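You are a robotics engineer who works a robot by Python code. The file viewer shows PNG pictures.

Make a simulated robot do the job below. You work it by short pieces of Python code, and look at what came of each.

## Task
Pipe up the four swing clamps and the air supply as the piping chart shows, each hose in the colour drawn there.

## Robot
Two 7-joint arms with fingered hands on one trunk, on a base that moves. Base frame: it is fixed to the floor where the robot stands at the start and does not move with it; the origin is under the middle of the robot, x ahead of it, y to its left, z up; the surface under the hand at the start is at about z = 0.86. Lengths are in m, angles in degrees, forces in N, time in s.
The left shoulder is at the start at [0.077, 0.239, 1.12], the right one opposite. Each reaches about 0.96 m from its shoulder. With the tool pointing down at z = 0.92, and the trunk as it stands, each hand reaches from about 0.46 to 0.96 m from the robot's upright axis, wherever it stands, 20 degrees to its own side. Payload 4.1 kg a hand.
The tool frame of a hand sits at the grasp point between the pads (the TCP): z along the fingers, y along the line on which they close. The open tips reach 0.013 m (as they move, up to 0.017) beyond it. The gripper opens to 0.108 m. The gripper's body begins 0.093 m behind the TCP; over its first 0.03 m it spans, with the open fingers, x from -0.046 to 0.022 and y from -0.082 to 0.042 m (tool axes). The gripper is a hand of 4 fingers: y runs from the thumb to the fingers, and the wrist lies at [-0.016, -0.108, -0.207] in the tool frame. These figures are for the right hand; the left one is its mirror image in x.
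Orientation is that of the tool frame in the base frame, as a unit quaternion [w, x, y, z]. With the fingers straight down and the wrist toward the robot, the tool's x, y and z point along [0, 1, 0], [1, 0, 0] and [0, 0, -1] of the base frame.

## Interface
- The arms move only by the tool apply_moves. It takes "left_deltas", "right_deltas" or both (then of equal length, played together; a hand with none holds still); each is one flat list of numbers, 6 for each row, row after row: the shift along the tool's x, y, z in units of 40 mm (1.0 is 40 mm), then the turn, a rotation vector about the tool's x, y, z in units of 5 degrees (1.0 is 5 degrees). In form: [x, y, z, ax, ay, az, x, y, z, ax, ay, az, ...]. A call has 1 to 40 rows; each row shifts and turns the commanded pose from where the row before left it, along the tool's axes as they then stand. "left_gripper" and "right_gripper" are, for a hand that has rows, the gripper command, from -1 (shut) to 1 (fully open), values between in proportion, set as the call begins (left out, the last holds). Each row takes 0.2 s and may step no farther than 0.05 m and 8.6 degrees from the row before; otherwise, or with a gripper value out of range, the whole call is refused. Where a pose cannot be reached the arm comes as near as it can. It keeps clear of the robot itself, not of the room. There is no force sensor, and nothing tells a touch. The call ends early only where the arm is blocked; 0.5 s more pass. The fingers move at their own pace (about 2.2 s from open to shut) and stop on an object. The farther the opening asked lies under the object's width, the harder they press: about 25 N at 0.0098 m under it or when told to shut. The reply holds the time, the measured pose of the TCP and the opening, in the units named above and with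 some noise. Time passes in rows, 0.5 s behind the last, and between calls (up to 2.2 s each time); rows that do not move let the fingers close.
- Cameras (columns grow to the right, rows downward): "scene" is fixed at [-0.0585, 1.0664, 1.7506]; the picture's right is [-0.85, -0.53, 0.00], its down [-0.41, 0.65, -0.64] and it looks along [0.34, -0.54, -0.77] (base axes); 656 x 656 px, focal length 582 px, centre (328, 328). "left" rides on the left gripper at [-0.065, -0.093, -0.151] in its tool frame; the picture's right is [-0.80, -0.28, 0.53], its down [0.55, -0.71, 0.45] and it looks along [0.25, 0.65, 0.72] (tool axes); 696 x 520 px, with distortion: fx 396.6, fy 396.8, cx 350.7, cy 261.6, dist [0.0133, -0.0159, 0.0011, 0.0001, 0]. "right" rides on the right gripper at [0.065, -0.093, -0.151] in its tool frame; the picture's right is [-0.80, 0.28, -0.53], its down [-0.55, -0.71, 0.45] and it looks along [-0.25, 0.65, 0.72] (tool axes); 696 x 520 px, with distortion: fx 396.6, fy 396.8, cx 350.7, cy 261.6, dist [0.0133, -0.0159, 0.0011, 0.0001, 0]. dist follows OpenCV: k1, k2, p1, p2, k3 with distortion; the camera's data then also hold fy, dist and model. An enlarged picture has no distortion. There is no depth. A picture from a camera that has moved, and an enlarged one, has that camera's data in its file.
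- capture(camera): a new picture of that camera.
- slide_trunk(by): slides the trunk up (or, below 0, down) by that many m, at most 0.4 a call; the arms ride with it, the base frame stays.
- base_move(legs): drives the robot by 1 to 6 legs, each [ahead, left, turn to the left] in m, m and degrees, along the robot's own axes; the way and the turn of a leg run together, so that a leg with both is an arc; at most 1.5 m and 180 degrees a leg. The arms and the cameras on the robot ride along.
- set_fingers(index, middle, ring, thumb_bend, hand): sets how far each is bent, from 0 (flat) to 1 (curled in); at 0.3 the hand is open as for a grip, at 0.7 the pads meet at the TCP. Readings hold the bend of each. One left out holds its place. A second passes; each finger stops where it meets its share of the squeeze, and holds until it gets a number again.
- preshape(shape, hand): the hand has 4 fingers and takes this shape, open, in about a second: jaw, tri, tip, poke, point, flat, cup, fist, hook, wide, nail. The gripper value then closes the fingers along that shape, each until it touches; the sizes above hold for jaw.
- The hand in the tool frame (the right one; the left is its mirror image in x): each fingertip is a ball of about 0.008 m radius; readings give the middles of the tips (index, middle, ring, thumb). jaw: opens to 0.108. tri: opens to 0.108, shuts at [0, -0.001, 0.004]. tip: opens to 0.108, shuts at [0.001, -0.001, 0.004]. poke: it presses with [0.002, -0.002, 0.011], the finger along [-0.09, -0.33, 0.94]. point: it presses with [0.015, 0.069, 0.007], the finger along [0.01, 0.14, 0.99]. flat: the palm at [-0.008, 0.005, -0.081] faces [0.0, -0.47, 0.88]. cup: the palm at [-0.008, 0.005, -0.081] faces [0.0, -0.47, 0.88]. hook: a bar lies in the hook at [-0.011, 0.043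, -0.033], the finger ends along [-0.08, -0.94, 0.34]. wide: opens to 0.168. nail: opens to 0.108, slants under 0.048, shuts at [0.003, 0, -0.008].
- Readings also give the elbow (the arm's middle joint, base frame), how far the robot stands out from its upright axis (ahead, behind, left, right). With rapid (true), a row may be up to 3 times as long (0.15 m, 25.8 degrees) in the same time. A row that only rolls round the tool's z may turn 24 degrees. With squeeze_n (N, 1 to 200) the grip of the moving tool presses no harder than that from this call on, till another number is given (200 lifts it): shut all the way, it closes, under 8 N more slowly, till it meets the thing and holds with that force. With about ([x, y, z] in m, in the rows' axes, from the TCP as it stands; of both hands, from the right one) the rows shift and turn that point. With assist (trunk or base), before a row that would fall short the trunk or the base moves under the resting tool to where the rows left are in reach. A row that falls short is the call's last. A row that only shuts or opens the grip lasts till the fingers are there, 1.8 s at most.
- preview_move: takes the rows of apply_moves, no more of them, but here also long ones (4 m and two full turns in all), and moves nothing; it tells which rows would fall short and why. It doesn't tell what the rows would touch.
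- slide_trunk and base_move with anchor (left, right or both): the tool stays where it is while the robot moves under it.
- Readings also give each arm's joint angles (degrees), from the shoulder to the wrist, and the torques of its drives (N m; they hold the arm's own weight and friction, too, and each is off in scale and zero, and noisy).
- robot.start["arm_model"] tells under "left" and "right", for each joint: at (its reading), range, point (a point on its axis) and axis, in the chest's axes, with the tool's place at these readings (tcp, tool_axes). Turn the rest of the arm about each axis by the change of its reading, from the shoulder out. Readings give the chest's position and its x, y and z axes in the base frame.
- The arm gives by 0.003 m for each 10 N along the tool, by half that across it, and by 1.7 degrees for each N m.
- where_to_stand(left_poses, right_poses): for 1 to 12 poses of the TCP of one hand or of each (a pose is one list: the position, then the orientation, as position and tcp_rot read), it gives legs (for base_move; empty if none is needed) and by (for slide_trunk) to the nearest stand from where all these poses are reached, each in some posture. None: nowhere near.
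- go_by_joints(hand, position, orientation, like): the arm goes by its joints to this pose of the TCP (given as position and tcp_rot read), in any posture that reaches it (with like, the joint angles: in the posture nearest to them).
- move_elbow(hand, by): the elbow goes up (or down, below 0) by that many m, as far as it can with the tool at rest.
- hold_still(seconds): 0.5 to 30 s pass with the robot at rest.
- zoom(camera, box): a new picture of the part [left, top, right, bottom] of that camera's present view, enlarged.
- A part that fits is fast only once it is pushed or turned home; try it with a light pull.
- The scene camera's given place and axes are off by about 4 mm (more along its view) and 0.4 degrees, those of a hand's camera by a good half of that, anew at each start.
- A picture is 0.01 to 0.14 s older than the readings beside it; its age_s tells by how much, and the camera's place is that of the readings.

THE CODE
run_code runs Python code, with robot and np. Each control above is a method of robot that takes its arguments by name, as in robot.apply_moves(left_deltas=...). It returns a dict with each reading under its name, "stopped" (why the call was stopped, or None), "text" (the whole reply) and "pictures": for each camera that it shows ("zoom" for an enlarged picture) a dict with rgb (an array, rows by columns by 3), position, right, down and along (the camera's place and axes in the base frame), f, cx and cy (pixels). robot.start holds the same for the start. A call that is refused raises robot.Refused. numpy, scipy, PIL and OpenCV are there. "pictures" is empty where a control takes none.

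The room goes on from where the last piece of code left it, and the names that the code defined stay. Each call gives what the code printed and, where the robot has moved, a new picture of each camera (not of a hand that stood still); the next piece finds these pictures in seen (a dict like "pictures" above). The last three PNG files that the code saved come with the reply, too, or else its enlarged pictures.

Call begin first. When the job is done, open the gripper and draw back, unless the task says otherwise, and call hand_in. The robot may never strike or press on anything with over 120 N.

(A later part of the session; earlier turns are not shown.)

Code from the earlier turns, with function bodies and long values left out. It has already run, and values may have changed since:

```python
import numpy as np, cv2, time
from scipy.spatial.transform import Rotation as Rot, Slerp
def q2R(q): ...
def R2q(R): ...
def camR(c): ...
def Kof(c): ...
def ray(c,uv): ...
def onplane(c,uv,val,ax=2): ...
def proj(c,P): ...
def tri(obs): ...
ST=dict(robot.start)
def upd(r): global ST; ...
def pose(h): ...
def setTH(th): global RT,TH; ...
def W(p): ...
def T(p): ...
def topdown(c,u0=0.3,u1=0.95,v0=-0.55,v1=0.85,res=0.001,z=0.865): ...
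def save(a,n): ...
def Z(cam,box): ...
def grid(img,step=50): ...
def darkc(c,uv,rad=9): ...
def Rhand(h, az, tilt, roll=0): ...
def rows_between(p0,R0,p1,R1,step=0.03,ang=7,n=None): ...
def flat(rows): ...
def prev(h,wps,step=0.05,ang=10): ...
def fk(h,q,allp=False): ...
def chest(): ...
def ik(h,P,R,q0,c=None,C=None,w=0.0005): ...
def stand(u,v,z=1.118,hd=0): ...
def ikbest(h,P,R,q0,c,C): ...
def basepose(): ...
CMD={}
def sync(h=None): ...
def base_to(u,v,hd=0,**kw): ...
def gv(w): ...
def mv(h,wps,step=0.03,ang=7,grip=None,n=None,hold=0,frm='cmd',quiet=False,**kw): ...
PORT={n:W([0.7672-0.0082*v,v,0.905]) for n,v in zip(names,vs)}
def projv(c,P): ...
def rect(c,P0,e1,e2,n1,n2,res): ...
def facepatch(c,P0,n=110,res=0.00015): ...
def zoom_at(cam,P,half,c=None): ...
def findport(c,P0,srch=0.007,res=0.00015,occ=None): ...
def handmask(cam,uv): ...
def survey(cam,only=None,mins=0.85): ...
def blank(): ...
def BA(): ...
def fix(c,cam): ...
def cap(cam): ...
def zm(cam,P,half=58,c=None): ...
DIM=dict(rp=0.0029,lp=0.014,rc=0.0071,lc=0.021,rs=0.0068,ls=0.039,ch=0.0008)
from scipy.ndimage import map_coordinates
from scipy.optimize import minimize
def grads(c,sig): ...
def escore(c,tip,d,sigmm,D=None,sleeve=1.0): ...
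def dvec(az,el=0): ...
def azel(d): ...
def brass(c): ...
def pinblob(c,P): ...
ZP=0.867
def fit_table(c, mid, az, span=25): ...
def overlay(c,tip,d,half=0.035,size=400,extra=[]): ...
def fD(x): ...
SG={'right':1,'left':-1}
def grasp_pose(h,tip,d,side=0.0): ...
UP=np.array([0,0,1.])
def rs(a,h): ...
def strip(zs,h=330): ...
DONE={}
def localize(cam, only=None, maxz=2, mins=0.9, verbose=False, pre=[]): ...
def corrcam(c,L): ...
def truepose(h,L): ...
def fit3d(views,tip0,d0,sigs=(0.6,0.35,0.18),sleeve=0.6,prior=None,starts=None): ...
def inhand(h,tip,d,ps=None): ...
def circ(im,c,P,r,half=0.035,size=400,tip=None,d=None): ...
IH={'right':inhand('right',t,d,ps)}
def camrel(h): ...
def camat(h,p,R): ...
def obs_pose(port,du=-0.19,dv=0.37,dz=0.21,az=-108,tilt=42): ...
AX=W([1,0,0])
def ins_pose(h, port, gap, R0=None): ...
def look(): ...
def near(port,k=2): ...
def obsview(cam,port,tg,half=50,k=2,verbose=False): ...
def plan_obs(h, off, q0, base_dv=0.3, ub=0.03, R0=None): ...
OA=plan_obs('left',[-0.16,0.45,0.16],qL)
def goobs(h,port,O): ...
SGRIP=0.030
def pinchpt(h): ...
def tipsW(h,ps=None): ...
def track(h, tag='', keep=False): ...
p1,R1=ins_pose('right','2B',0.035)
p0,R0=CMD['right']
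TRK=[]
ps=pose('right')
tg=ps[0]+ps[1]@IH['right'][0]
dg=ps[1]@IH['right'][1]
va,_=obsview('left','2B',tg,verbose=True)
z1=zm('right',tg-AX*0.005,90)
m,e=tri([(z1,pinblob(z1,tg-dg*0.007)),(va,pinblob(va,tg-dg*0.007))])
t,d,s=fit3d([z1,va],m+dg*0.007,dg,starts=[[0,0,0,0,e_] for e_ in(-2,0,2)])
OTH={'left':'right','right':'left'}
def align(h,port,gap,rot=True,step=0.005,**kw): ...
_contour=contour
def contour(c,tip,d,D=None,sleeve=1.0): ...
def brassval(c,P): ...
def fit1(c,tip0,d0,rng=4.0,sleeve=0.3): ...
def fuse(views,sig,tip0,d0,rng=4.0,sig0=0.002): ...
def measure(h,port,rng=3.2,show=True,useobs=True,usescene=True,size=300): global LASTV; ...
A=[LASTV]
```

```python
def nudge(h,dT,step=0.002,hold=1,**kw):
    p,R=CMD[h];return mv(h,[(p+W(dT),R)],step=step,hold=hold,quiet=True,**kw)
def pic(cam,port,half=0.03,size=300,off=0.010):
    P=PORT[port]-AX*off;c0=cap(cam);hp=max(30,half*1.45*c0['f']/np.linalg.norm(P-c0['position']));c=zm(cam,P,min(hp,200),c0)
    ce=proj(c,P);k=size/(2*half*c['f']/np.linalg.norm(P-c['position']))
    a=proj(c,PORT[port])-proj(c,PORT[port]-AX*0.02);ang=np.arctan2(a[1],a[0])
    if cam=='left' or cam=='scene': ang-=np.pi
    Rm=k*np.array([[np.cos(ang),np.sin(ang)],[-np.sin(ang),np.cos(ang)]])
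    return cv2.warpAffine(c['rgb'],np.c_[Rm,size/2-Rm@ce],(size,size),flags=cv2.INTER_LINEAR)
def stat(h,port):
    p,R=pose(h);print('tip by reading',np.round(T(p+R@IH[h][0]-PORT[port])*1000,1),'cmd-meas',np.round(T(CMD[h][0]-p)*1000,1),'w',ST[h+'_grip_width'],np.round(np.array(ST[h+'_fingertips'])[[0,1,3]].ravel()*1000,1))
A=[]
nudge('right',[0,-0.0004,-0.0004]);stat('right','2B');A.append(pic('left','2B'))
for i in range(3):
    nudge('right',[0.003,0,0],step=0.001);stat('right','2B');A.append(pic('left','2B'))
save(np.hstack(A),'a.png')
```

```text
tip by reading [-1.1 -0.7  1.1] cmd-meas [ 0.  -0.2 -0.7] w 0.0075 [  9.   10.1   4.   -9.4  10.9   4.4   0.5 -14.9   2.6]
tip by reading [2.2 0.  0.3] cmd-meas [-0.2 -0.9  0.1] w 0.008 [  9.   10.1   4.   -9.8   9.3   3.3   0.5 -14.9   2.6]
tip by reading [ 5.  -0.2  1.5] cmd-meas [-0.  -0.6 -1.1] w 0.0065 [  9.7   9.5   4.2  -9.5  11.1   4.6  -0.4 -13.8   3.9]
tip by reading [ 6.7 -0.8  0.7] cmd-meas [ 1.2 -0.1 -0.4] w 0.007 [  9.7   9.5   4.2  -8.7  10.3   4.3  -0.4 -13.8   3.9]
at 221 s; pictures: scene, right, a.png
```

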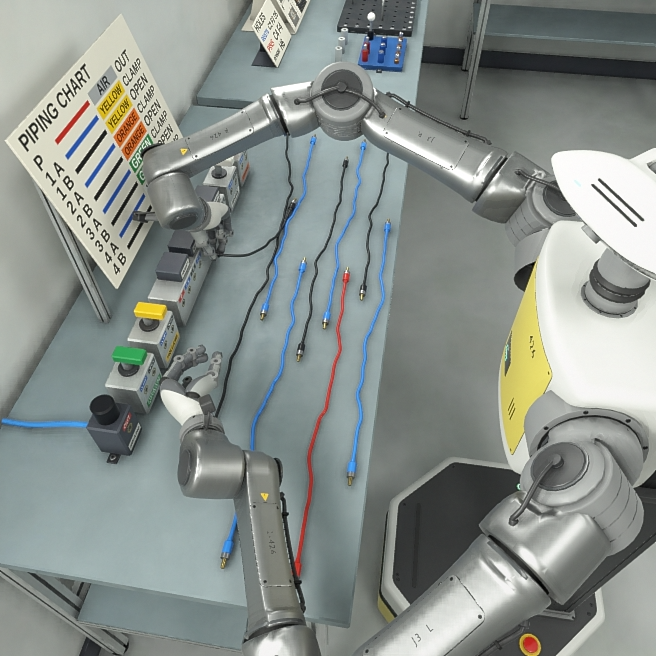

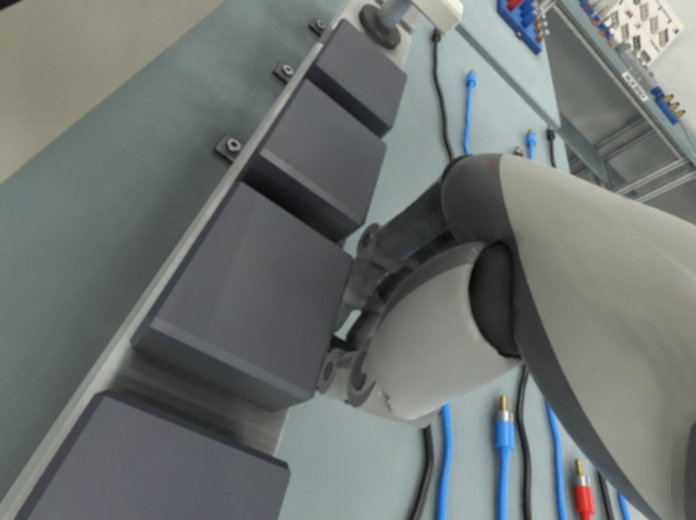

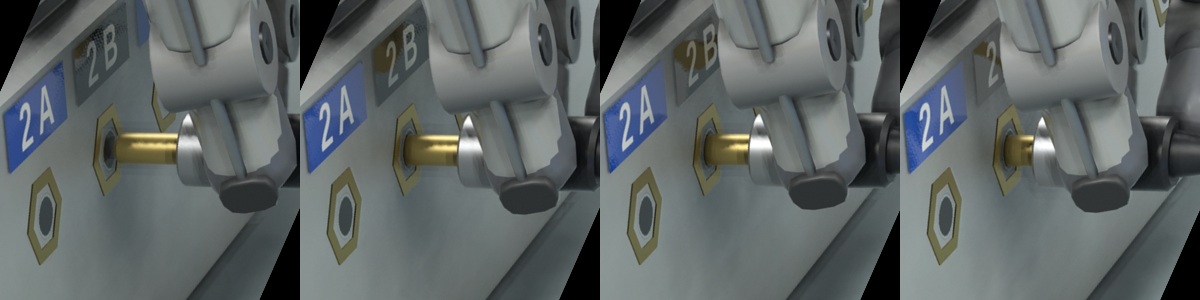

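```python
A=[]
for i in range(4):
    nudge('right',[0.002,0,0],step=0.001);stat('right','2B');A.append(pic('left','2B',half=0.022,size=350));print(ST['right_joint torques'])
save(np.hstack(A),'a.png')
```

```text
tip by reading [ 8.9 -0.3  0.1] cmd-meas [ 1.1 -0.6  0.2] w 0.007 [  9.7   9.5   4.2  -9.9  10.3   4.   -0.4 -13.8   3.9]
[26.37, 6.53, 6.17, -5.01, -0.47, -0.52, 0.57]
tip by reading [ 9.7 -0.5  1.8] cmd-meas [ 2.2 -0.4 -1.5] w 0.0069 [  9.7   9.5   4.2  -9.9  10.3   4.   -0.4 -13.8   3.9]
[26.31, 6.42, 5.78, -6.23, -0.95, -1.06, 0.73]
tip by reading [10.9 -0.1  0.9] cmd-meas [ 3.  -0.7 -0.6] w 0.0073 [ 10.5   8.7   4.   -9.5   9.8   2.7  -0.4 -13.8   3.9]
[26.6, 5.95, 6.21, -5.51, -0.59, -1.2, 0.7]
tip by reading [12.2  0.1  1.8] cmd-meas [ 3.7 -1.1 -1.5] w 0.0074 [  9.1   9.3   4.2  -9.5   9.8   2.7  -0.4 -13.8   3.9]
[27.16, 6.01, 6.27, -6.79, -1.46, -2.13, 0.82]
at 226 s; pictures: scene, right, a.png
```

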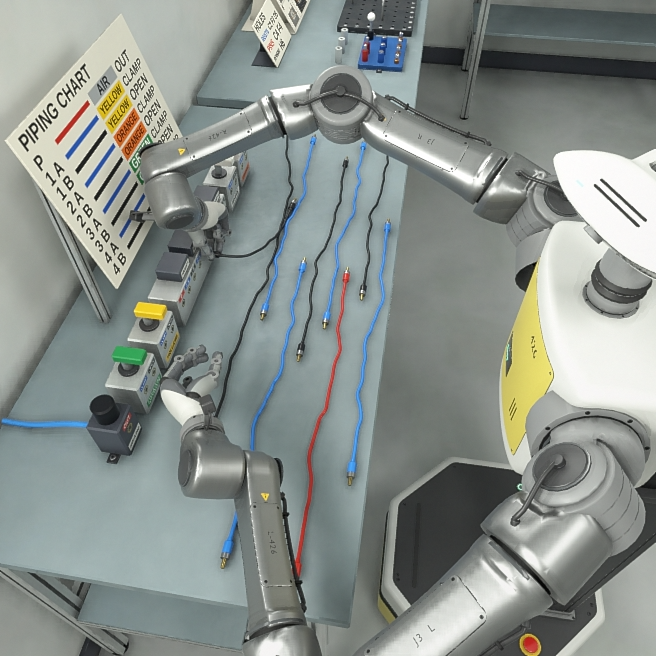

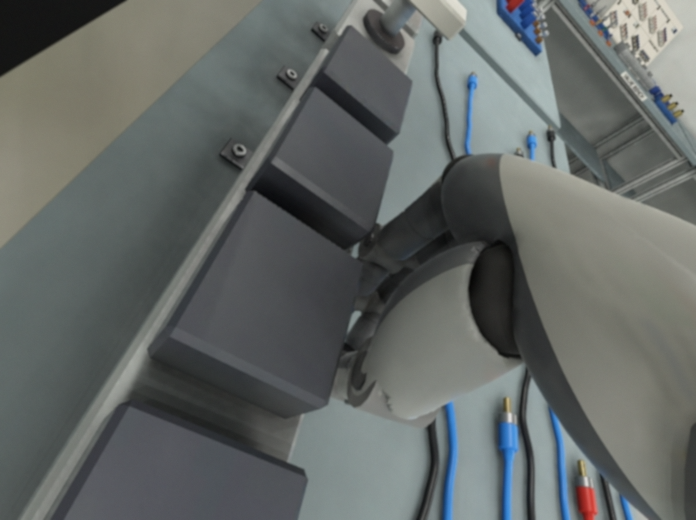

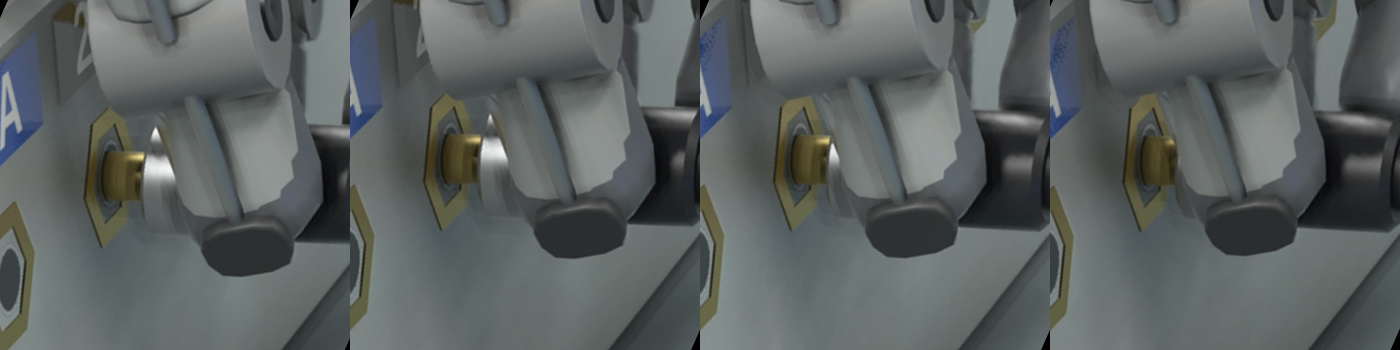

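```python
nudge('right',[-0.003,0.0005,0],step=0.001);A=[pic('left','2B',half=0.03,size=350)]
upd(robot.apply_moves(right_deltas=[0]*6*3,right_gripper=gv(0.019)));stat('right','2B');A.append(pic('left','2B',half=0.03,size=350))
nudge('right',[-0.010,0,0],step=0.003);stat('right','2B');A.append(pic('left','2B',half=0.03,size=350));A.append(pic('scene','2B',half=0.03,size=350))
save(np.hstack(A),'a.png')
```

```text
tip by reading [13.1  0.3  1.5] cmd-meas [-0.1 -0.7 -1.1] w 0.0191 [  9.6  16.2   4.2 -10.2  15.1   3.   -0.5 -19.8   3. ]
tip by reading [ 2.7 -0.3 -1.3] cmd-meas [0.2 0.  1.7] w 0.0185 [  9.6  15.6   4.4  -9.9  17.1   4.4  -1.2 -18.3   2.9]
at 230 s; pictures: scene, right, a.png
```

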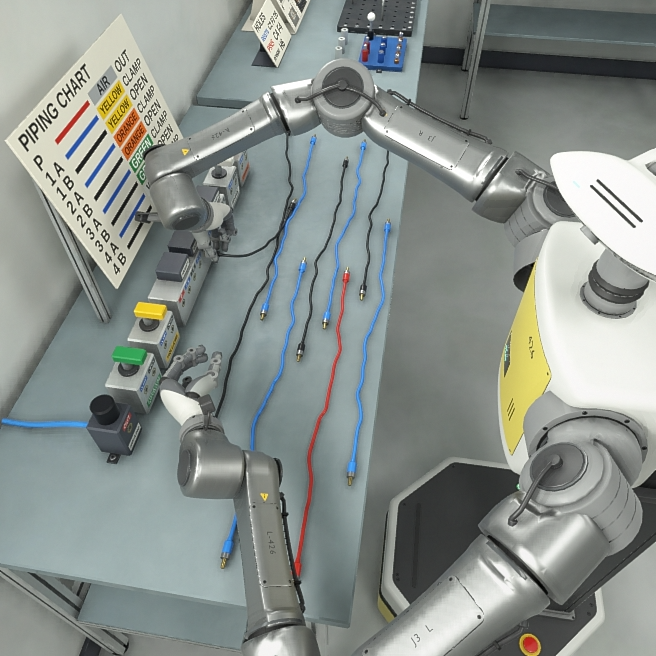

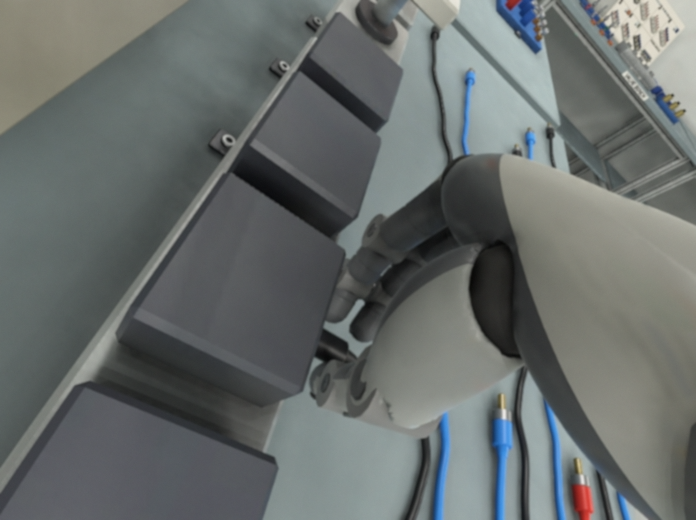

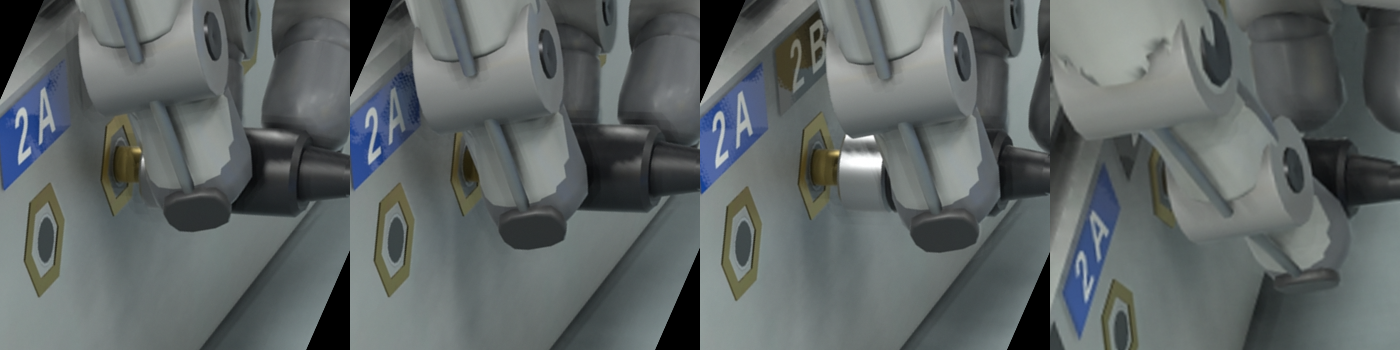

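```python
nudge('right',[0.001,-0.0007,0.0005],step=0.003)
upd(robot.apply_moves(right_deltas=[0]*6*4,right_gripper=-1,squeeze_n=25));stat('right','2B');A=[pic('left','2B',half=0.026,size=280)];print(ST['right_joint torques'])
for i in range(4):
    nudge('right',[0.003,0,0],step=0.001);stat('right','2B');A.append(pic('left','2B',half=0.026,size=280));print(ST['right_joint torques'])
save(np.hstack(A),'a.png')
```

```text
tip by reading [ 2.9 -1.4  1.8] cmd-meas [ 1.   0.4 -0.9] w 0.0006 [ 10.8   8.4   5.  -10.1   4.5   4.3  -0.1 -11.2   3.4]
[25.18, 6.88, 4.91, -4.37, -0.22, 0.12, 0.48]
tip by reading [4.7 0.2 1.3] cmd-meas [ 2.2 -1.3 -0.5] w 0.0005 [ 10.    8.8   4.6 -10.8   4.7   4.4  -0.7 -13.    3.2]
[25.57, 7.03, 5.59, -5.83, -0.95, -1.05, 0.73]
tip by reading [6.6 1.2 0.9] cmd-meas [ 3.4 -2.3 -0.2] w 0.0005 [ 10.    8.8   4.6 -10.8   4.7   4.4  -0.7 -13.    3.2]
[26.43, 5.91, 6.03, -6.84, -1.24, -1.85, 0.84]
tip by reading [7.9 0.7 1.7] cmd-meas [ 5.1 -1.8 -1. ] w 0.0 [ 11.    8.8   5.1 -10.6   3.2   4.1   0.2 -11.6   3.1]
[25.84, 6.65, 5.36, -6.5, -1.09, -1.56, 0.82]
tip by reading [12.2 -0.2  3.5] cmd-meas [ 3.7 -0.9 -2.8] w 0.0 [  9.9   8.5   4.7  -9.6   4.4   4.   -0.8 -13.3   4.7]
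[26.12, 4.95, 6.21, -7.44, -1.4, -2.97, 0.94]
at 239 s; pictures: scene, right, a.png
```

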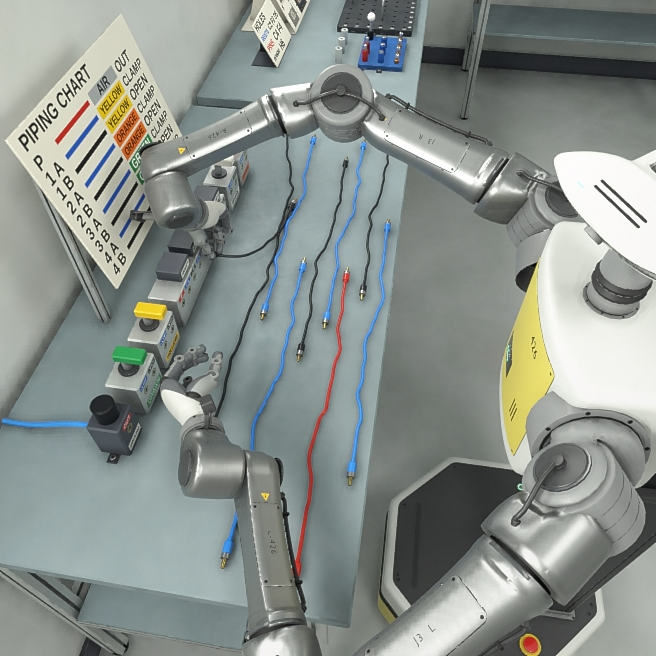

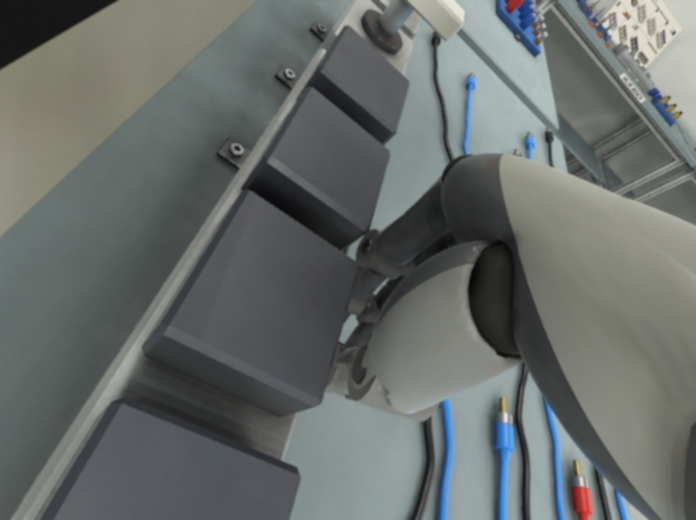

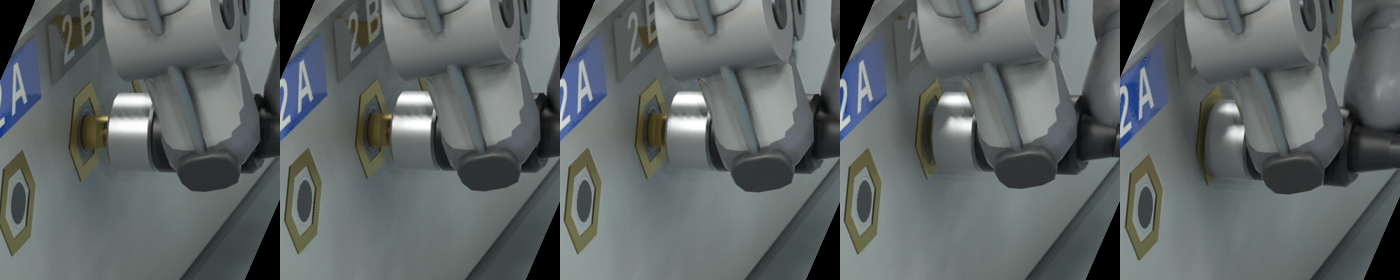

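```python
def force(h,tq0):
    # rough force at the TCP (table frame) from the change of the wrist and elbow torques
    q=np.array(ST[h+'_joint angles']);c,C=chest();P0=fk(h,q)[0];J=np.array([(fk(h,q+np.eye(7)[i]*0.01)[0]-P0)/np.radians(0.01) for i in range(7)])
    w=np.array([0.3,0.3,0.5,1,2,2,3.]);dt=np.array(ST[h+'_joint torques'])-tq0
    F=np.linalg.lstsq(np.vstack([J*w[:,None],np.eye(3)*0.03]),np.r_[dt*w,0,0,0],rcond=None)[0];return np.round(T(C@F),1)
tq0=np.array([25.18, 6.88, 4.91, -4.37, -0.22, 0.12, 0.48]);print(force('right',tq0))
nudge('right',[0.002,0,0],step=0.001);stat('right','2B');print(force('right',tq0));A=[pic('left','2B',half=0.026,size=280)]
nudge('right',[-0.006,0.0005,0],step=0.001);stat('right','2B');print(force('right',tq0));A.append(pic('left','2B',half=0.026,size=280))
nudge('right',[-0.002,0,0],step=0.001);stat('right','2B');print(force('right',tq0));A.append(pic('left','2B',half=0.026,size=280))
nudge('right',[-0.0015,0,0],step=0.001);stat('right','2B');print(force('right',tq0));A.append(pic('left','2B',half=0.026,size=280))
save(np.hstack(A),'a.png')
```

```text
[14.1  1.  -2.8]
tip by reading [12.3 -0.5  3.2] cmd-meas [ 5.6 -0.6 -2.6] w 0.0 [  9.9   8.5   4.7  -9.6   4.4   4.   -0.8 -13.3   4.7]
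[18.8  0.4 -3.1]
tip by reading [10.2 -0.6  4. ] cmd-meas [ 1.8  0.  -3.1] w 0.0 [  9.9   8.5   4.7  -9.6   4.4   4.   -0.8 -13.3   4.7]
[ 0.7  1.5 -5.3]
tip by reading [ 9.7 -0.7  4.1] cmd-meas [ 0.2  0.  -3.2] w 0.0 [  9.9   8.5   4.7  -9.6   4.4   4.   -0.8 -13.3   4.7]
[-3.6  0.9 -5.2]
tip by reading [ 9.4 -0.1  3.9] cmd-meas [-1.  -0.5 -2.9] w 0.0 [  9.9   8.5   4.7  -9.6   4.4   4.   -0.8 -13.3   4.7]
[-7.5  2.  -4.4]
at 244 s; pictures: scene, a.png
```

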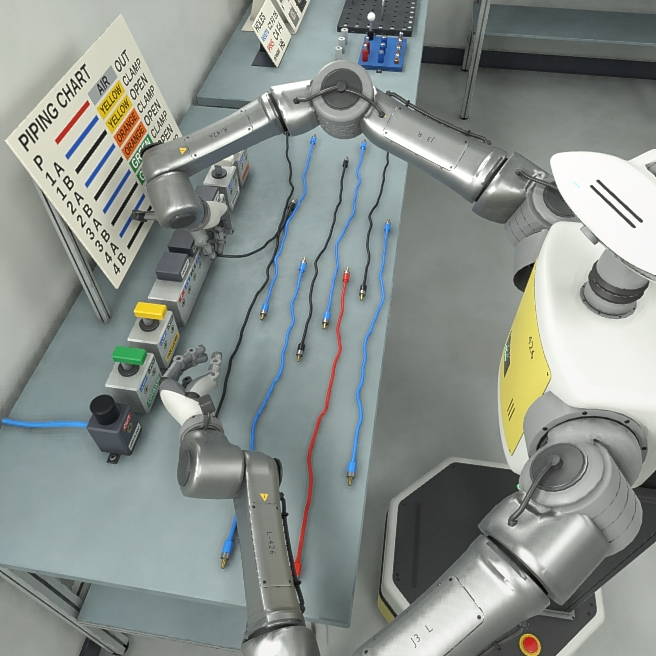

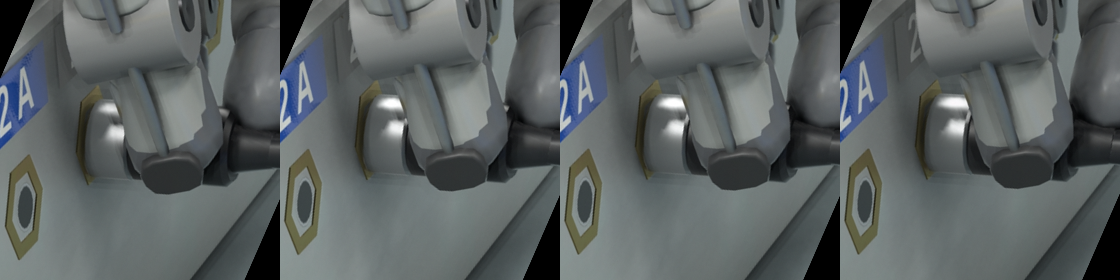

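```python
nudge('right',[0.006,0,0.001],step=0.0015);print(force('right',tq0))
nudge('right',[-0.004,0,0.001],step=0.0015);print(force('right',tq0))
upd(robot.apply_moves(right_deltas=[0]*6*3,right_gripper=gv(0.019)))
p,R=CMD['right'];mv('right',[(p+W([-0.004,0,0.03]),R),(p+W([-0.04,-0.03,0.07]),R)],step=0.01,quiet=True)
def depth(c,port):
    # how far the collar's front stands off the port's face, from the collar and sleeve edges
    best=[]
    def sc_(x,sg):
        t=PORT[port]+W([0.0139-x[0]*1e-3,0,0]);uv,n,w=_contour(c,t,AX);return escore(c,t,AX,sg)
    gs=np.arange(-2,8.01,0.1);s=[sc_([g],0.2) for g in gs];return gs[int(np.argmax(s))],max(s)
va,L=obsview('left','2B',PORT['2B']-AX*0.02,half=45);z=zm('scene',PORT['2B']-AX*0.01,36)
for c in(va,z): print(depth(c,'2B'))
DONE['2B']='black'
save(np.hstack([pic('left','2B',half=0.03,size=400),pic('scene','2B',half=0.03,size=400),overlay(va,PORT['2B']+AX*0.0139,AX,half=0.03)]),'a.png')
```

```text
[ 6.7  1.9 -1.9]
[ 0.9  1.5 -1.2]
(np.float64(1.2000000000000028), 0.20048728328686174)
(np.float64(1.500000000000003), 0.25718645495027437)
at 250 s; pictures: scene, right, a.png
```

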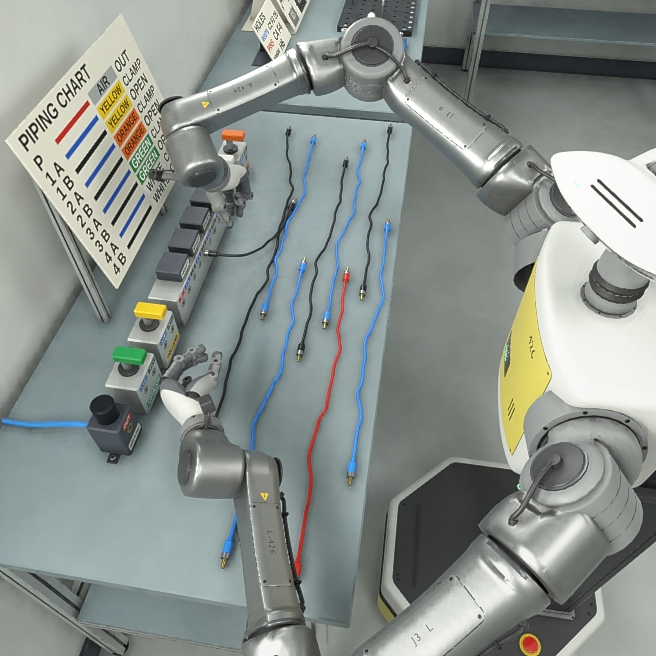

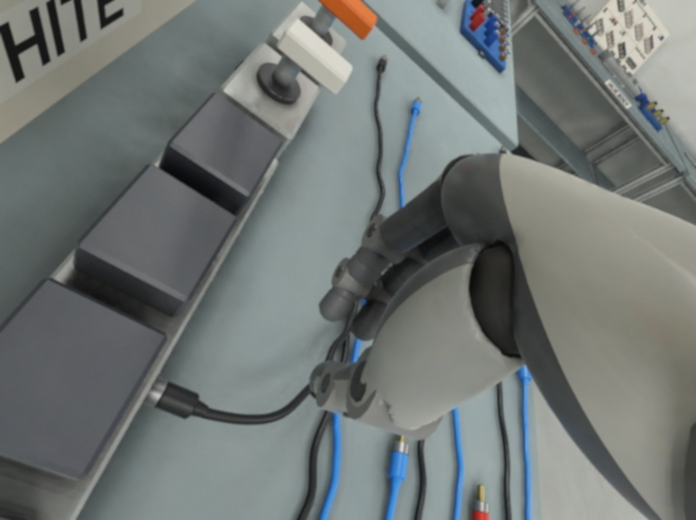

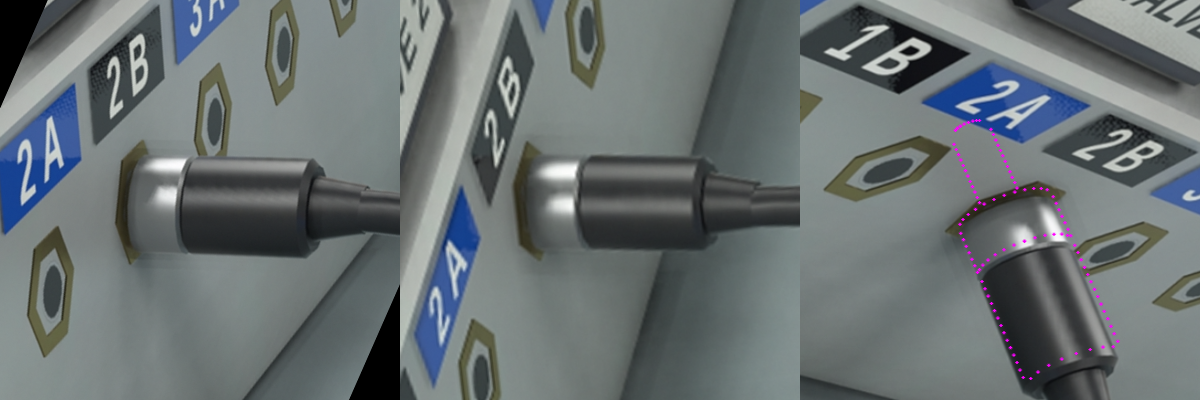

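```python
def junction(c,port,rng=(-2,8)):
    # stand-off of the plug, from the collar's two rims only
    C=c['position'];w=C-PORT[port];e=w-(w@AX)*AX;e/=np.linalg.norm(e);sd=np.cross(AX,e)
    a=np.radians(np.linspace(-65,65,27))[:,None];ring=0.00695*(np.cos(a)*e+np.sin(a)*sd)
    ss=np.arange(rng[0],rng[1]+9,0.05);g=np.sqrt(c['rgb'].astype('f4').min(2));g=cv2.GaussianBlur(g,(0,0),1)
    uv=projv(c,PORT[port]+ring[None]-AX*ss[:,None,None]*1e-3);I=map_coordinates(g,[uv[...,1],uv[...,0]],order=1)
    dI=np.median(I[:-6]-I[6:],axis=1);sm=ss[3:-3];m=sm>rng[0]+7.3;i=np.argmax(np.where(m,dI,-99))
    return round(float(sm[i]-7.3),2),round(float(dI[i]),2)
print(junction(va,'2B'),junction(z,'2B'))
R=Rhand('right',0,0);p=PORT['2B']-AX*0.033-R@np.array([0,-0.003,0.0035])
mv('right',[(p+UP*0.04,R),(p+UP*0.02,R)],step=0.015,hold=1,quiet=True);mv('right',[(p,R)],step=0.007,hold=1,frm='meas')
upd(robot.apply_moves(right_deltas=[0]*6*4,right_gripper=-1,squeeze_n=25));tq0=np.array(ST['right_joint torques']);A=[]
for i in range(5):
    if i: nudge('right',[0.003,0,0],step=0.001)
    stat('right','2B');va,L=obsview('left','2B',PORT['2B']-AX*0.02,half=45);F=force('right',tq0);print(F,junction(va,'2B'));A.append(pic('left','2B',half=0.026,size=280,off=0.016))
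    if F[0]>28: break
save(np.hstack(A),'a.png')
```

```text
(1.4, 1.35) (1.35, 1.32)
right at [0.7293 0.1495 0.9143] err mm [1.  0.1 1. ] deg [-0.  -0.1  0.1] w 0.0195 q [ 103.   48. -114.   70.  -90.   90.  -53.]
tip by reading [-2.   2.3  1.1] cmd-meas [-0.3 -1.  -1.3] w 0.0014 [  8.4   8.4   2.9  -6.6   3.6   4.3   0.6 -11.    3.3]
[0. 0. 0.] (0.85, 1.2)
tip by reading [-1.7 -0.8  2.4] cmd-meas [ 2.4  1.8 -2.8] w 0.0 [ 10.4   7.    3.6 -10.1   0.8   4.    1.2 -10.4   3.3]
[ 8.   1.6 -1.6] (0.8, 1.24)
tip by reading [-1.3 -0.4  2.5] cmd-meas [ 5.   1.7 -3.1] w 0.0 [  8.    6.8   5.1  -9.9   0.7   5.9   1.2 -10.4   3.3]
[14.8  2.  -0.8] (0.6, 1.21)
tip by reading [ 0.1 -0.8  2.8] cmd-meas [ 6.5  2.1 -3.4] w 0.0 [ 7.8  6.8  4.4 -9.9 -0.1  3.6  0.6 -9.9  3.9]
[21.5  1.7 -0.4] (0.5, 1.18)
tip by reading [-0.4 -0.7  2.8] cmd-meas [10.   2.  -3.5] w 0.0 [  7.9   6.2   4.   -9.4  -1.    4.1   1.8 -11.    4.2]
[31.1  1.8 -2.2] (0.55, 1.25)
at 261 s; pictures: scene, right, a.png
```

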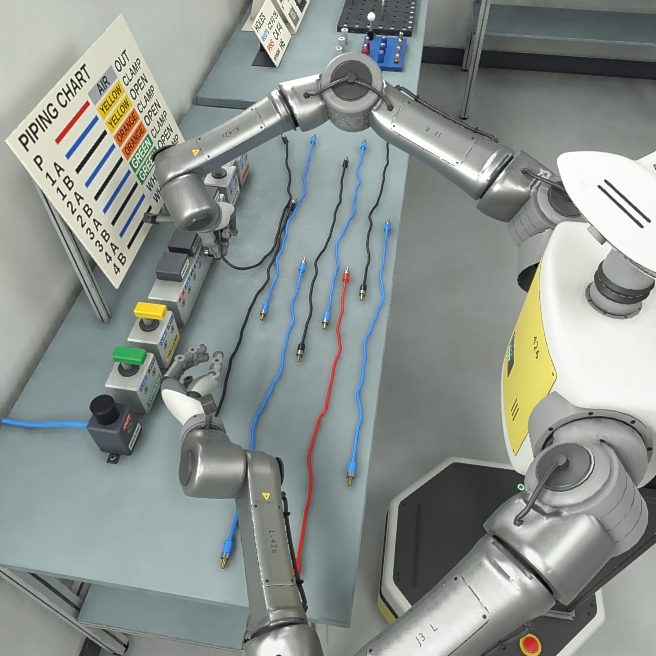

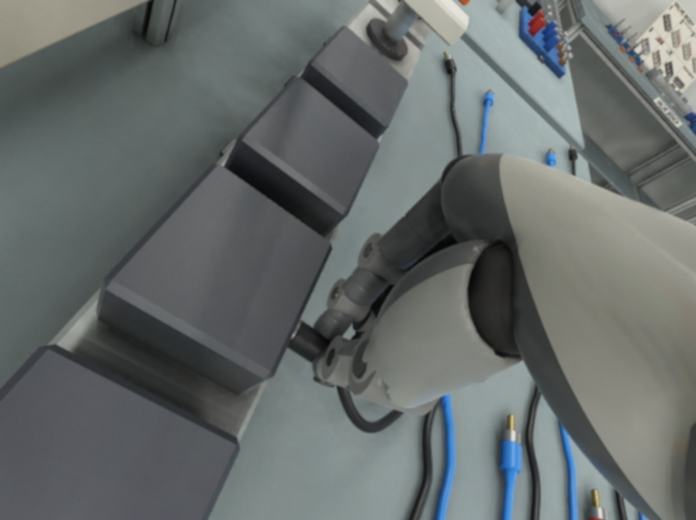

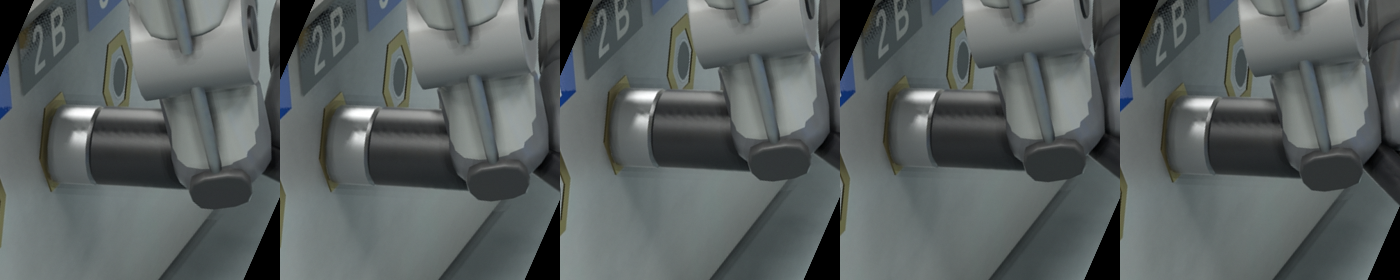

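```python
nudge('right',[-0.011,0,0.001],step=0.002);print(force('right',tq0))
upd(robot.apply_moves(right_deltas=[0]*6*3,right_gripper=gv(0.019)))
p,R=CMD['right'];mv('right',[(p+W([-0.004,0,0.03]),R),(p+W([-0.04,-0.03,0.07]),R)],step=0.01,quiet=True)
va,L=obsview('left','2B',PORT['2B']-AX*0.02,half=45);z=zm('scene',PORT['2B']-AX*0.01,36)
print(junction(va,'2B'),junction(z,'2B'))
save(np.hstack([pic('left','2B',half=0.03,size=400),pic('scene','2B',half=0.03,size=400)]),'a.png')
```

```text
[ 3.8  2.6 -0. ]
(1.1, 1.33) (0.85, 1.29)
at 267 s; pictures: scene, right, a.png
```

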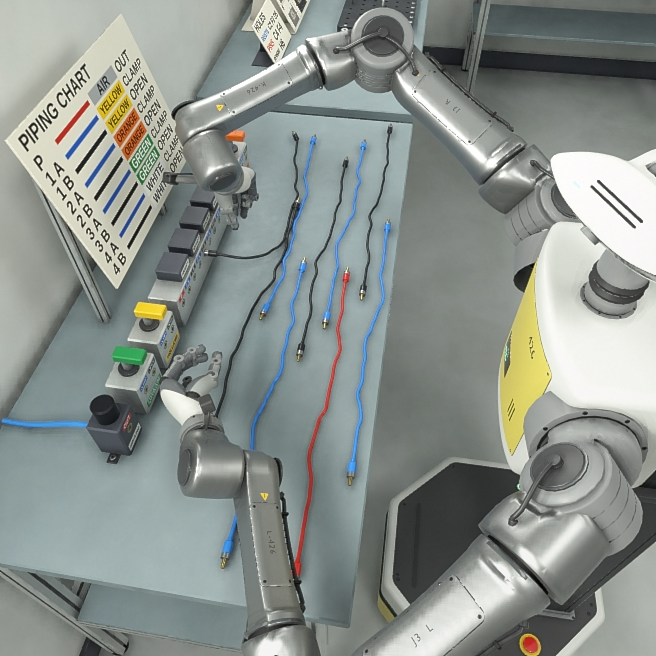

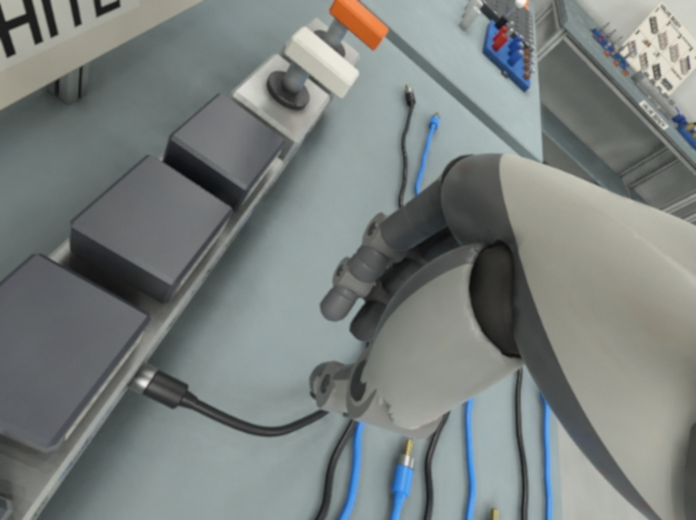

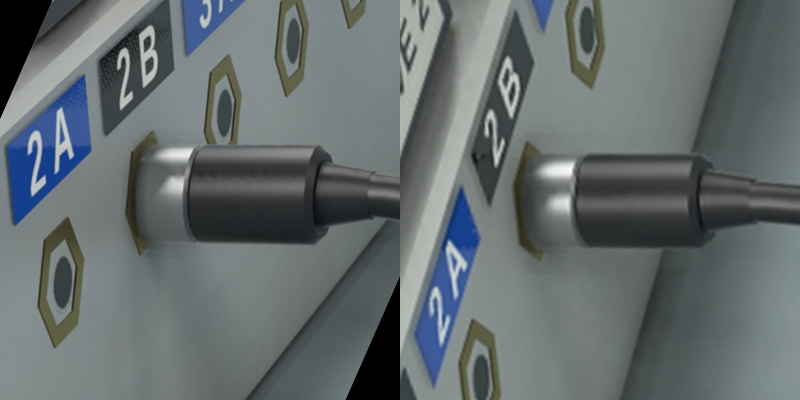

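```python
def pinchpt(h): return np.array([0.0,-0.0015,0.0035])
def sceneplug(u,v,az,half=45):
    z=zm('scene',W([u,v,ZP]),half);t,d,s=fit_table(z,W([u,v,ZP]),az);print('scene: tip',T(t),'az',round(azel(d)[0],1),round(s,2));return t,d
PK={}
def look_plug(h,tip,d,via=None,zup=0.05,back=0.025,w=0.022):
    p,R=grasp_pose(h,tip,d);p0,R0=CMD[h];wps=[]
    if p0[2]<0.95: wps.append((np.r_[p0[:2],0.95],R0))
    if via: wps+=via
    wps+=[(p-d*back+UP*max(zup,0.085),R),(p-d*back+UP*zup,R)]
    if not mv(h,wps,step=0.03,grip=gv(w),hold=2,quiet=True,squeeze_n=200): return None
    z=zm(h,tip-d*0.02,85);t,dd,s=fit_table(z,tip-d*0.007,azel(d)[0]);print('own: tip',T(t),'az',round(azel(dd)[0],1),round(s,2),'q',np.round(ST[h+'_joint angles']))
    PK[h]=(t,dd);return overlay(z,t,dd,half=0.04,size=300)
def grab(h,side=0.0,sq=8,sg=0.030,dz=0):
    global SGRIP
    t,d=PK[h];SGRIP=sg;p,R=grasp_pose(h,t,d,side);p=p+UP*dz
    if not mv(h,[(p+UP*0.022,R),(p,R)],step=0.01,frm='meas',hold=1,quiet=True): return None
    z0=tipsW(h)[:,2]
    upd(robot.apply_moves(**{h+'_deltas':[0]*6*6,h+'_gripper':-1,'squeeze_n':sq}));print('tips z',z0,'closed',tipsW(h)[:,2],'w',ST[h+'_grip_width'])
    mv(h,[(p+UP*0.016,R)],step=0.004,quiet=True);mv(h,[(p+UP*0.04,R)],step=0.008,hold=1,quiet=True)
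    IH[h]=(np.array([SG[h]*sg,-0.003,0.006]),np.array([SG[h]*0.999,-0.03,-0.01]))
    return check(h)
def check(h):
    ps=pose(h);tg=ps[0]+ps[1]@IH[h][0];dg=ps[1]@IH[h][1]
    z=zm(h,tg-dg*0.012,75);t,d,s=fit1(z,tg,dg,rng=4.8);a,b=inhand(h,t,d)
    print('held? score',round(s,2),'tip',np.round(a*1000,1),'dir',np.round(b,3),'w',ST[h+'_grip_width'],np.round(np.array(ST[h+'_fingertips'])[[0,1,3],1]*1000,1))
    if s>0.33: IH[h]=(a,b)
    return overlay(z,t,d,half=0.03,size=300)
def carry(h,port,gap=0.03,via=None,zc=0.935):
    p1,R1=ins_pose(h,port,gap,Rhand(h,0,0));p0,R0=CMD[h]
    wps=[(np.r_[p0[:2],max(p0[2],zc)],R0)]+(via or [])+[(np.r_[(p1-AX*0.01)[:2],zc],R1),(p1,R1)]
    ok=mv(h,wps,step=0.012,ang=4,hold=2);return check(h)
t,d=sceneplug(0.613,0.275,90)
A=[look_plug('right',t,d)]
save(np.hstack(A),'a.png')
```

```text
scene: tip [0.6158 0.2802 0.867 ] az 82.4 0.62
own: tip [0.6167 0.2801 0.867 ] az 82.0 0.63 q [ 109.   70. -111.  117. -114.   57.  -93.]
at 270 s; pictures: scene, right, a.png
```

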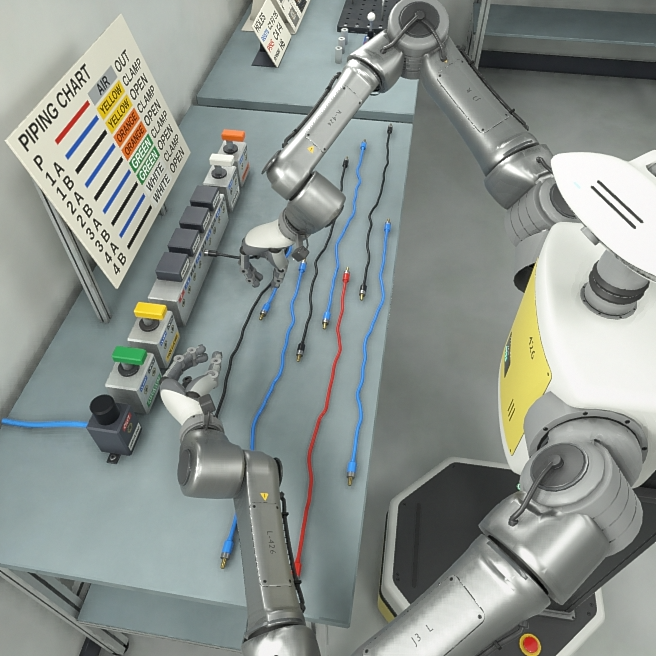

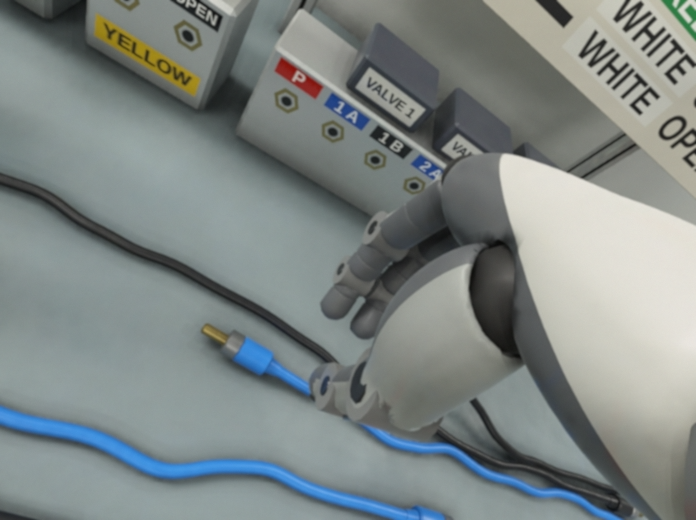

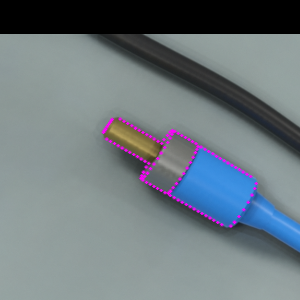

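```python
def obsview(cam,port,tg,half=45,k=2,verbose=False):
    c=cap(cam);z=zm(cam,(tg+PORT[port])/2,half,c)
    L=localize(cam,only=near(port,k+1),pre=[z],verbose=verbose,mins=0.86,maxz=1)
    return corrcam(z,L),L
A=[grab('right',side=0.001)]
A.append(carry('right','2A',gap=0.025))
goobs('left','2A',OA)
measure('right','2A',rng=4.8,show=False)
save(np.hstack(A+[LASTV]),'a.png')
```

```text
tips z [0.8708 0.8714 0.8714] closed [0.8694 0.8712 0.8724] w 0.0081
held? score 0.56 tip [29.  -3.5  6. ] dir [ 0.998 -0.047 -0.001] w 0.0077 [ 12.2  12.5 -11.3]
right at [0.7068 0.1863 0.9145] err mm [-0.4  0.1 -1.3] deg [ 0.1 -0.2  0.1] w 0.0076 q [ 103.   46. -111.   74.  -88.   94.  -46.]
held? score 0.56 tip [29.2 -1.9  5.2] dir [ 0.999 -0.038 -0.005] w 0.0076 [ 11.6  11.5 -11.3]
tip-port [-24.83  -0.19  -0.53] sd [0.2 0.3 0.2] az,el [1.7 4.6] [('r', 0.56, 1.1, -0.4), ('s', 0.71, -0.0, 0.2), ('l', 0.42, 0.0, 0.0)] n 3 inhand [29.4 -3.3  5.4] w 0.0076
at 284 s; pictures: scene, right, left, a.png
```

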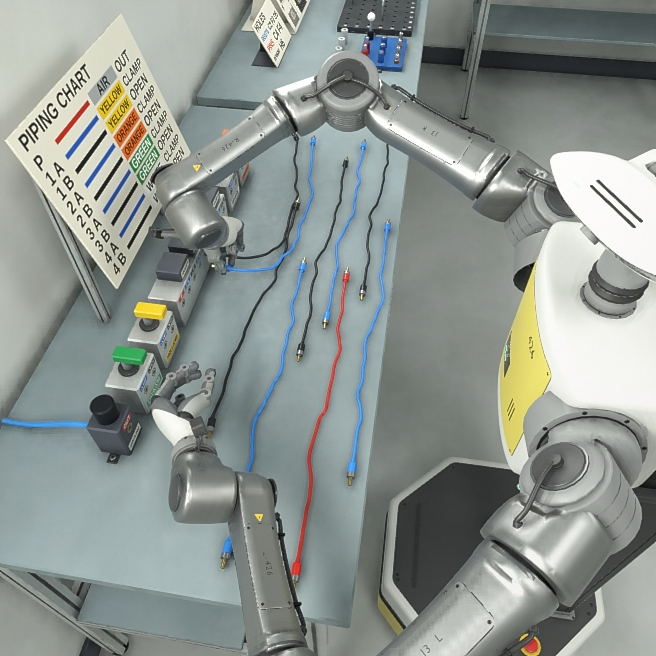

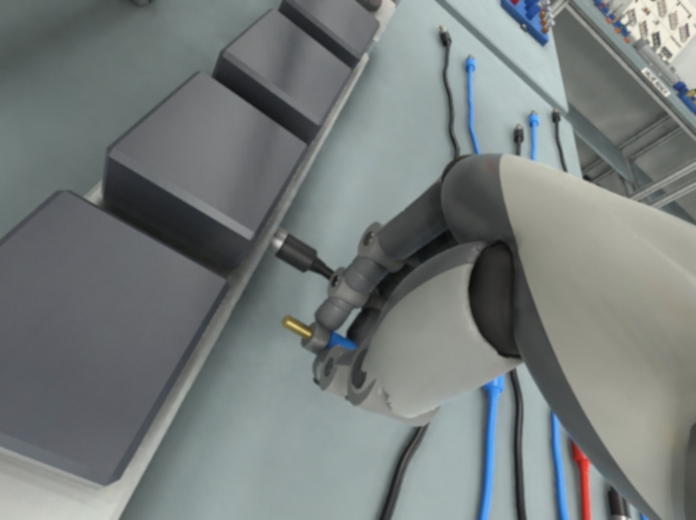

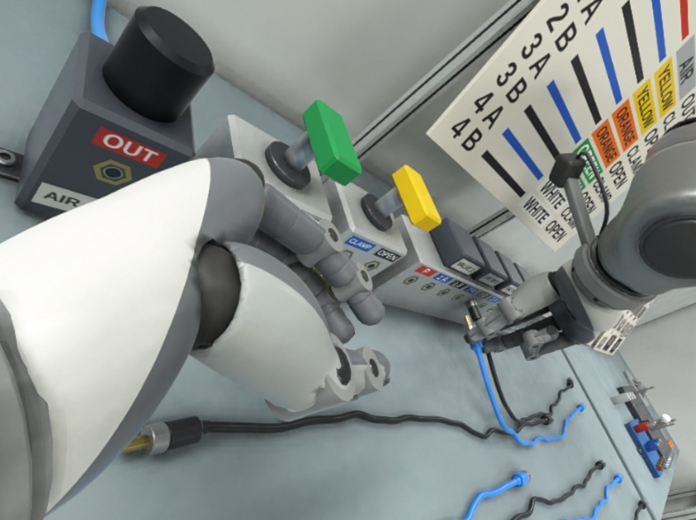

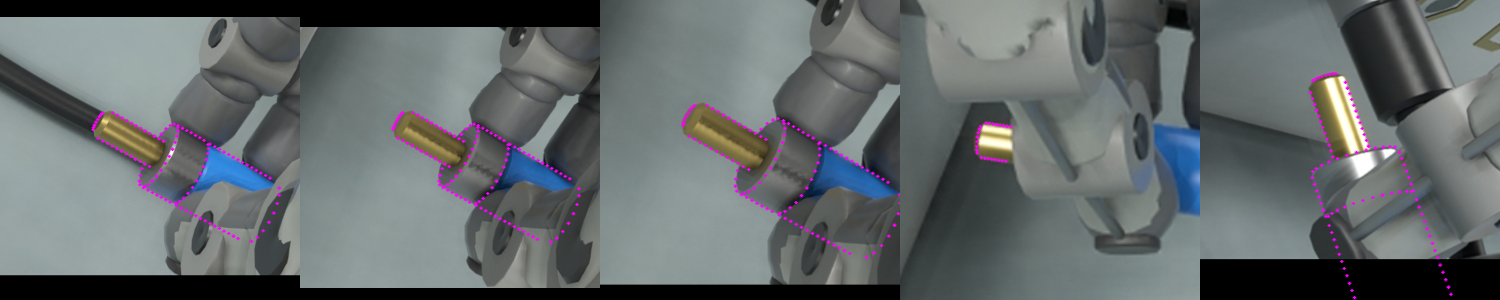

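```python
def approach(h,port,meas=None,tol=0.45,**kw):
    meas=meas or measure
    align(h,port,0.006);t,d=meas(h,port,show=False,**kw)
    for i in range(4):
        e=T(t-PORT[port]);ang=np.degrees(np.arccos(min(1,d@AX)))
        if np.hypot(e[1],e[2])<tol*1e-3 and ang<2 and e[0]>-0.0075: break
        if ang>1.5: align(h,port,0.005)
        else: nudge(h,[-0.005-e[0],-e[1],-e[2]],hold=2)
        t,d=meas(h,port,show=False,**kw)
    return T(t-PORT[port])
def slide_in(h,port,e):
    global tq0
    nudge(h,[-0.0015-e[0],-e[1],-e[2]],step=0.0015);tq0=np.array(ST[h+'_joint torques']);A=[];dep=-1.5
    for st in(3,3,3,2):
        nudge(h,[st*1e-3,0,0],step=0.001);dep+=st;F=force(h,tq0);print('cmd depth',dep,'F',F)
        if dep<6 and F[0]>5.5: A.append(pic(OTH[h],port,half=0.026));print('BLOCKED');return False,A
        if F[0]>6.5: break
    A.append(pic(OTH[h],port,half=0.026));return True,A
e=approach('right','2A');A=[LASTV]
ok,B=slide_in('right','2A',e)
save(np.hstack(A+B),'a.png')
```

```text
tip-port [-6.15  1.56  0.68] sd [0.2 0.3 0.2] az,el [0.2 0.9] [('r', 0.35, 0.6, 0.2), ('s', 0.4, -0.0, 0.4), ('l', 0.49, 0.0, -0.1)] n 3 inhand [28.9 -3.3  5.3] w 0.0076
tip-port [-5.69 -0.65 -0.41] sd [0.2 0.3 0.2] az,el [-0.9  0. ] [('r', 0.35, 0.8, -0.5), ('s', 0.37, -0.0, 0.6), ('l', 0.49, -0.0, -0.0)] n 3 inhand [28.2 -3.   5.4] w 0.0076
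tip-port [-4.45 -0.11  0.6 ] sd [0.2 0.3 0.2] az,el [-1.1  0.1] [('r', 0.34, 1.1, -0.2), ('s', 0.37, -0.0, 0.6), ('l', 0.49, 0.0, -0.0)] n 3 inhand [29.6 -3.3  5.7] w 0.008
tip-port [-4.91  0.49  0.22] sd [0.2 0.3 0.2] az,el [0.5 1.5] [('r', 0.32, 0.3, 0.2), ('s', 0.38, -0.0, 0.5), ('l', 0.49, 0.0, -0.1)] n 3 inhand [28.7 -4.   4.8] w 0.0079
tip-port [-5.29  0.17 -0.34] sd [0.2 0.3 0.2] az,el [-0.3  0.2] [('r', 0.25, 1.6, 0.8), ('s', 0.27, 0.0, 0.5), ('l', 0.5, -0.0, -0.1)] n 3 inhand [28.5 -3.7  5.1] w 0.0071
cmd depth 1.5 F [-0.1 -0.  -0.3]
cmd depth 4.5 F [ 0.8  1.2 -1. ]
cmd depth 7.5 F [0.2 0.  0.2]
cmd depth 9.5 F [ 1.2 -0.5 -0.2]
at 297 s; pictures: scene, right, a.png
```

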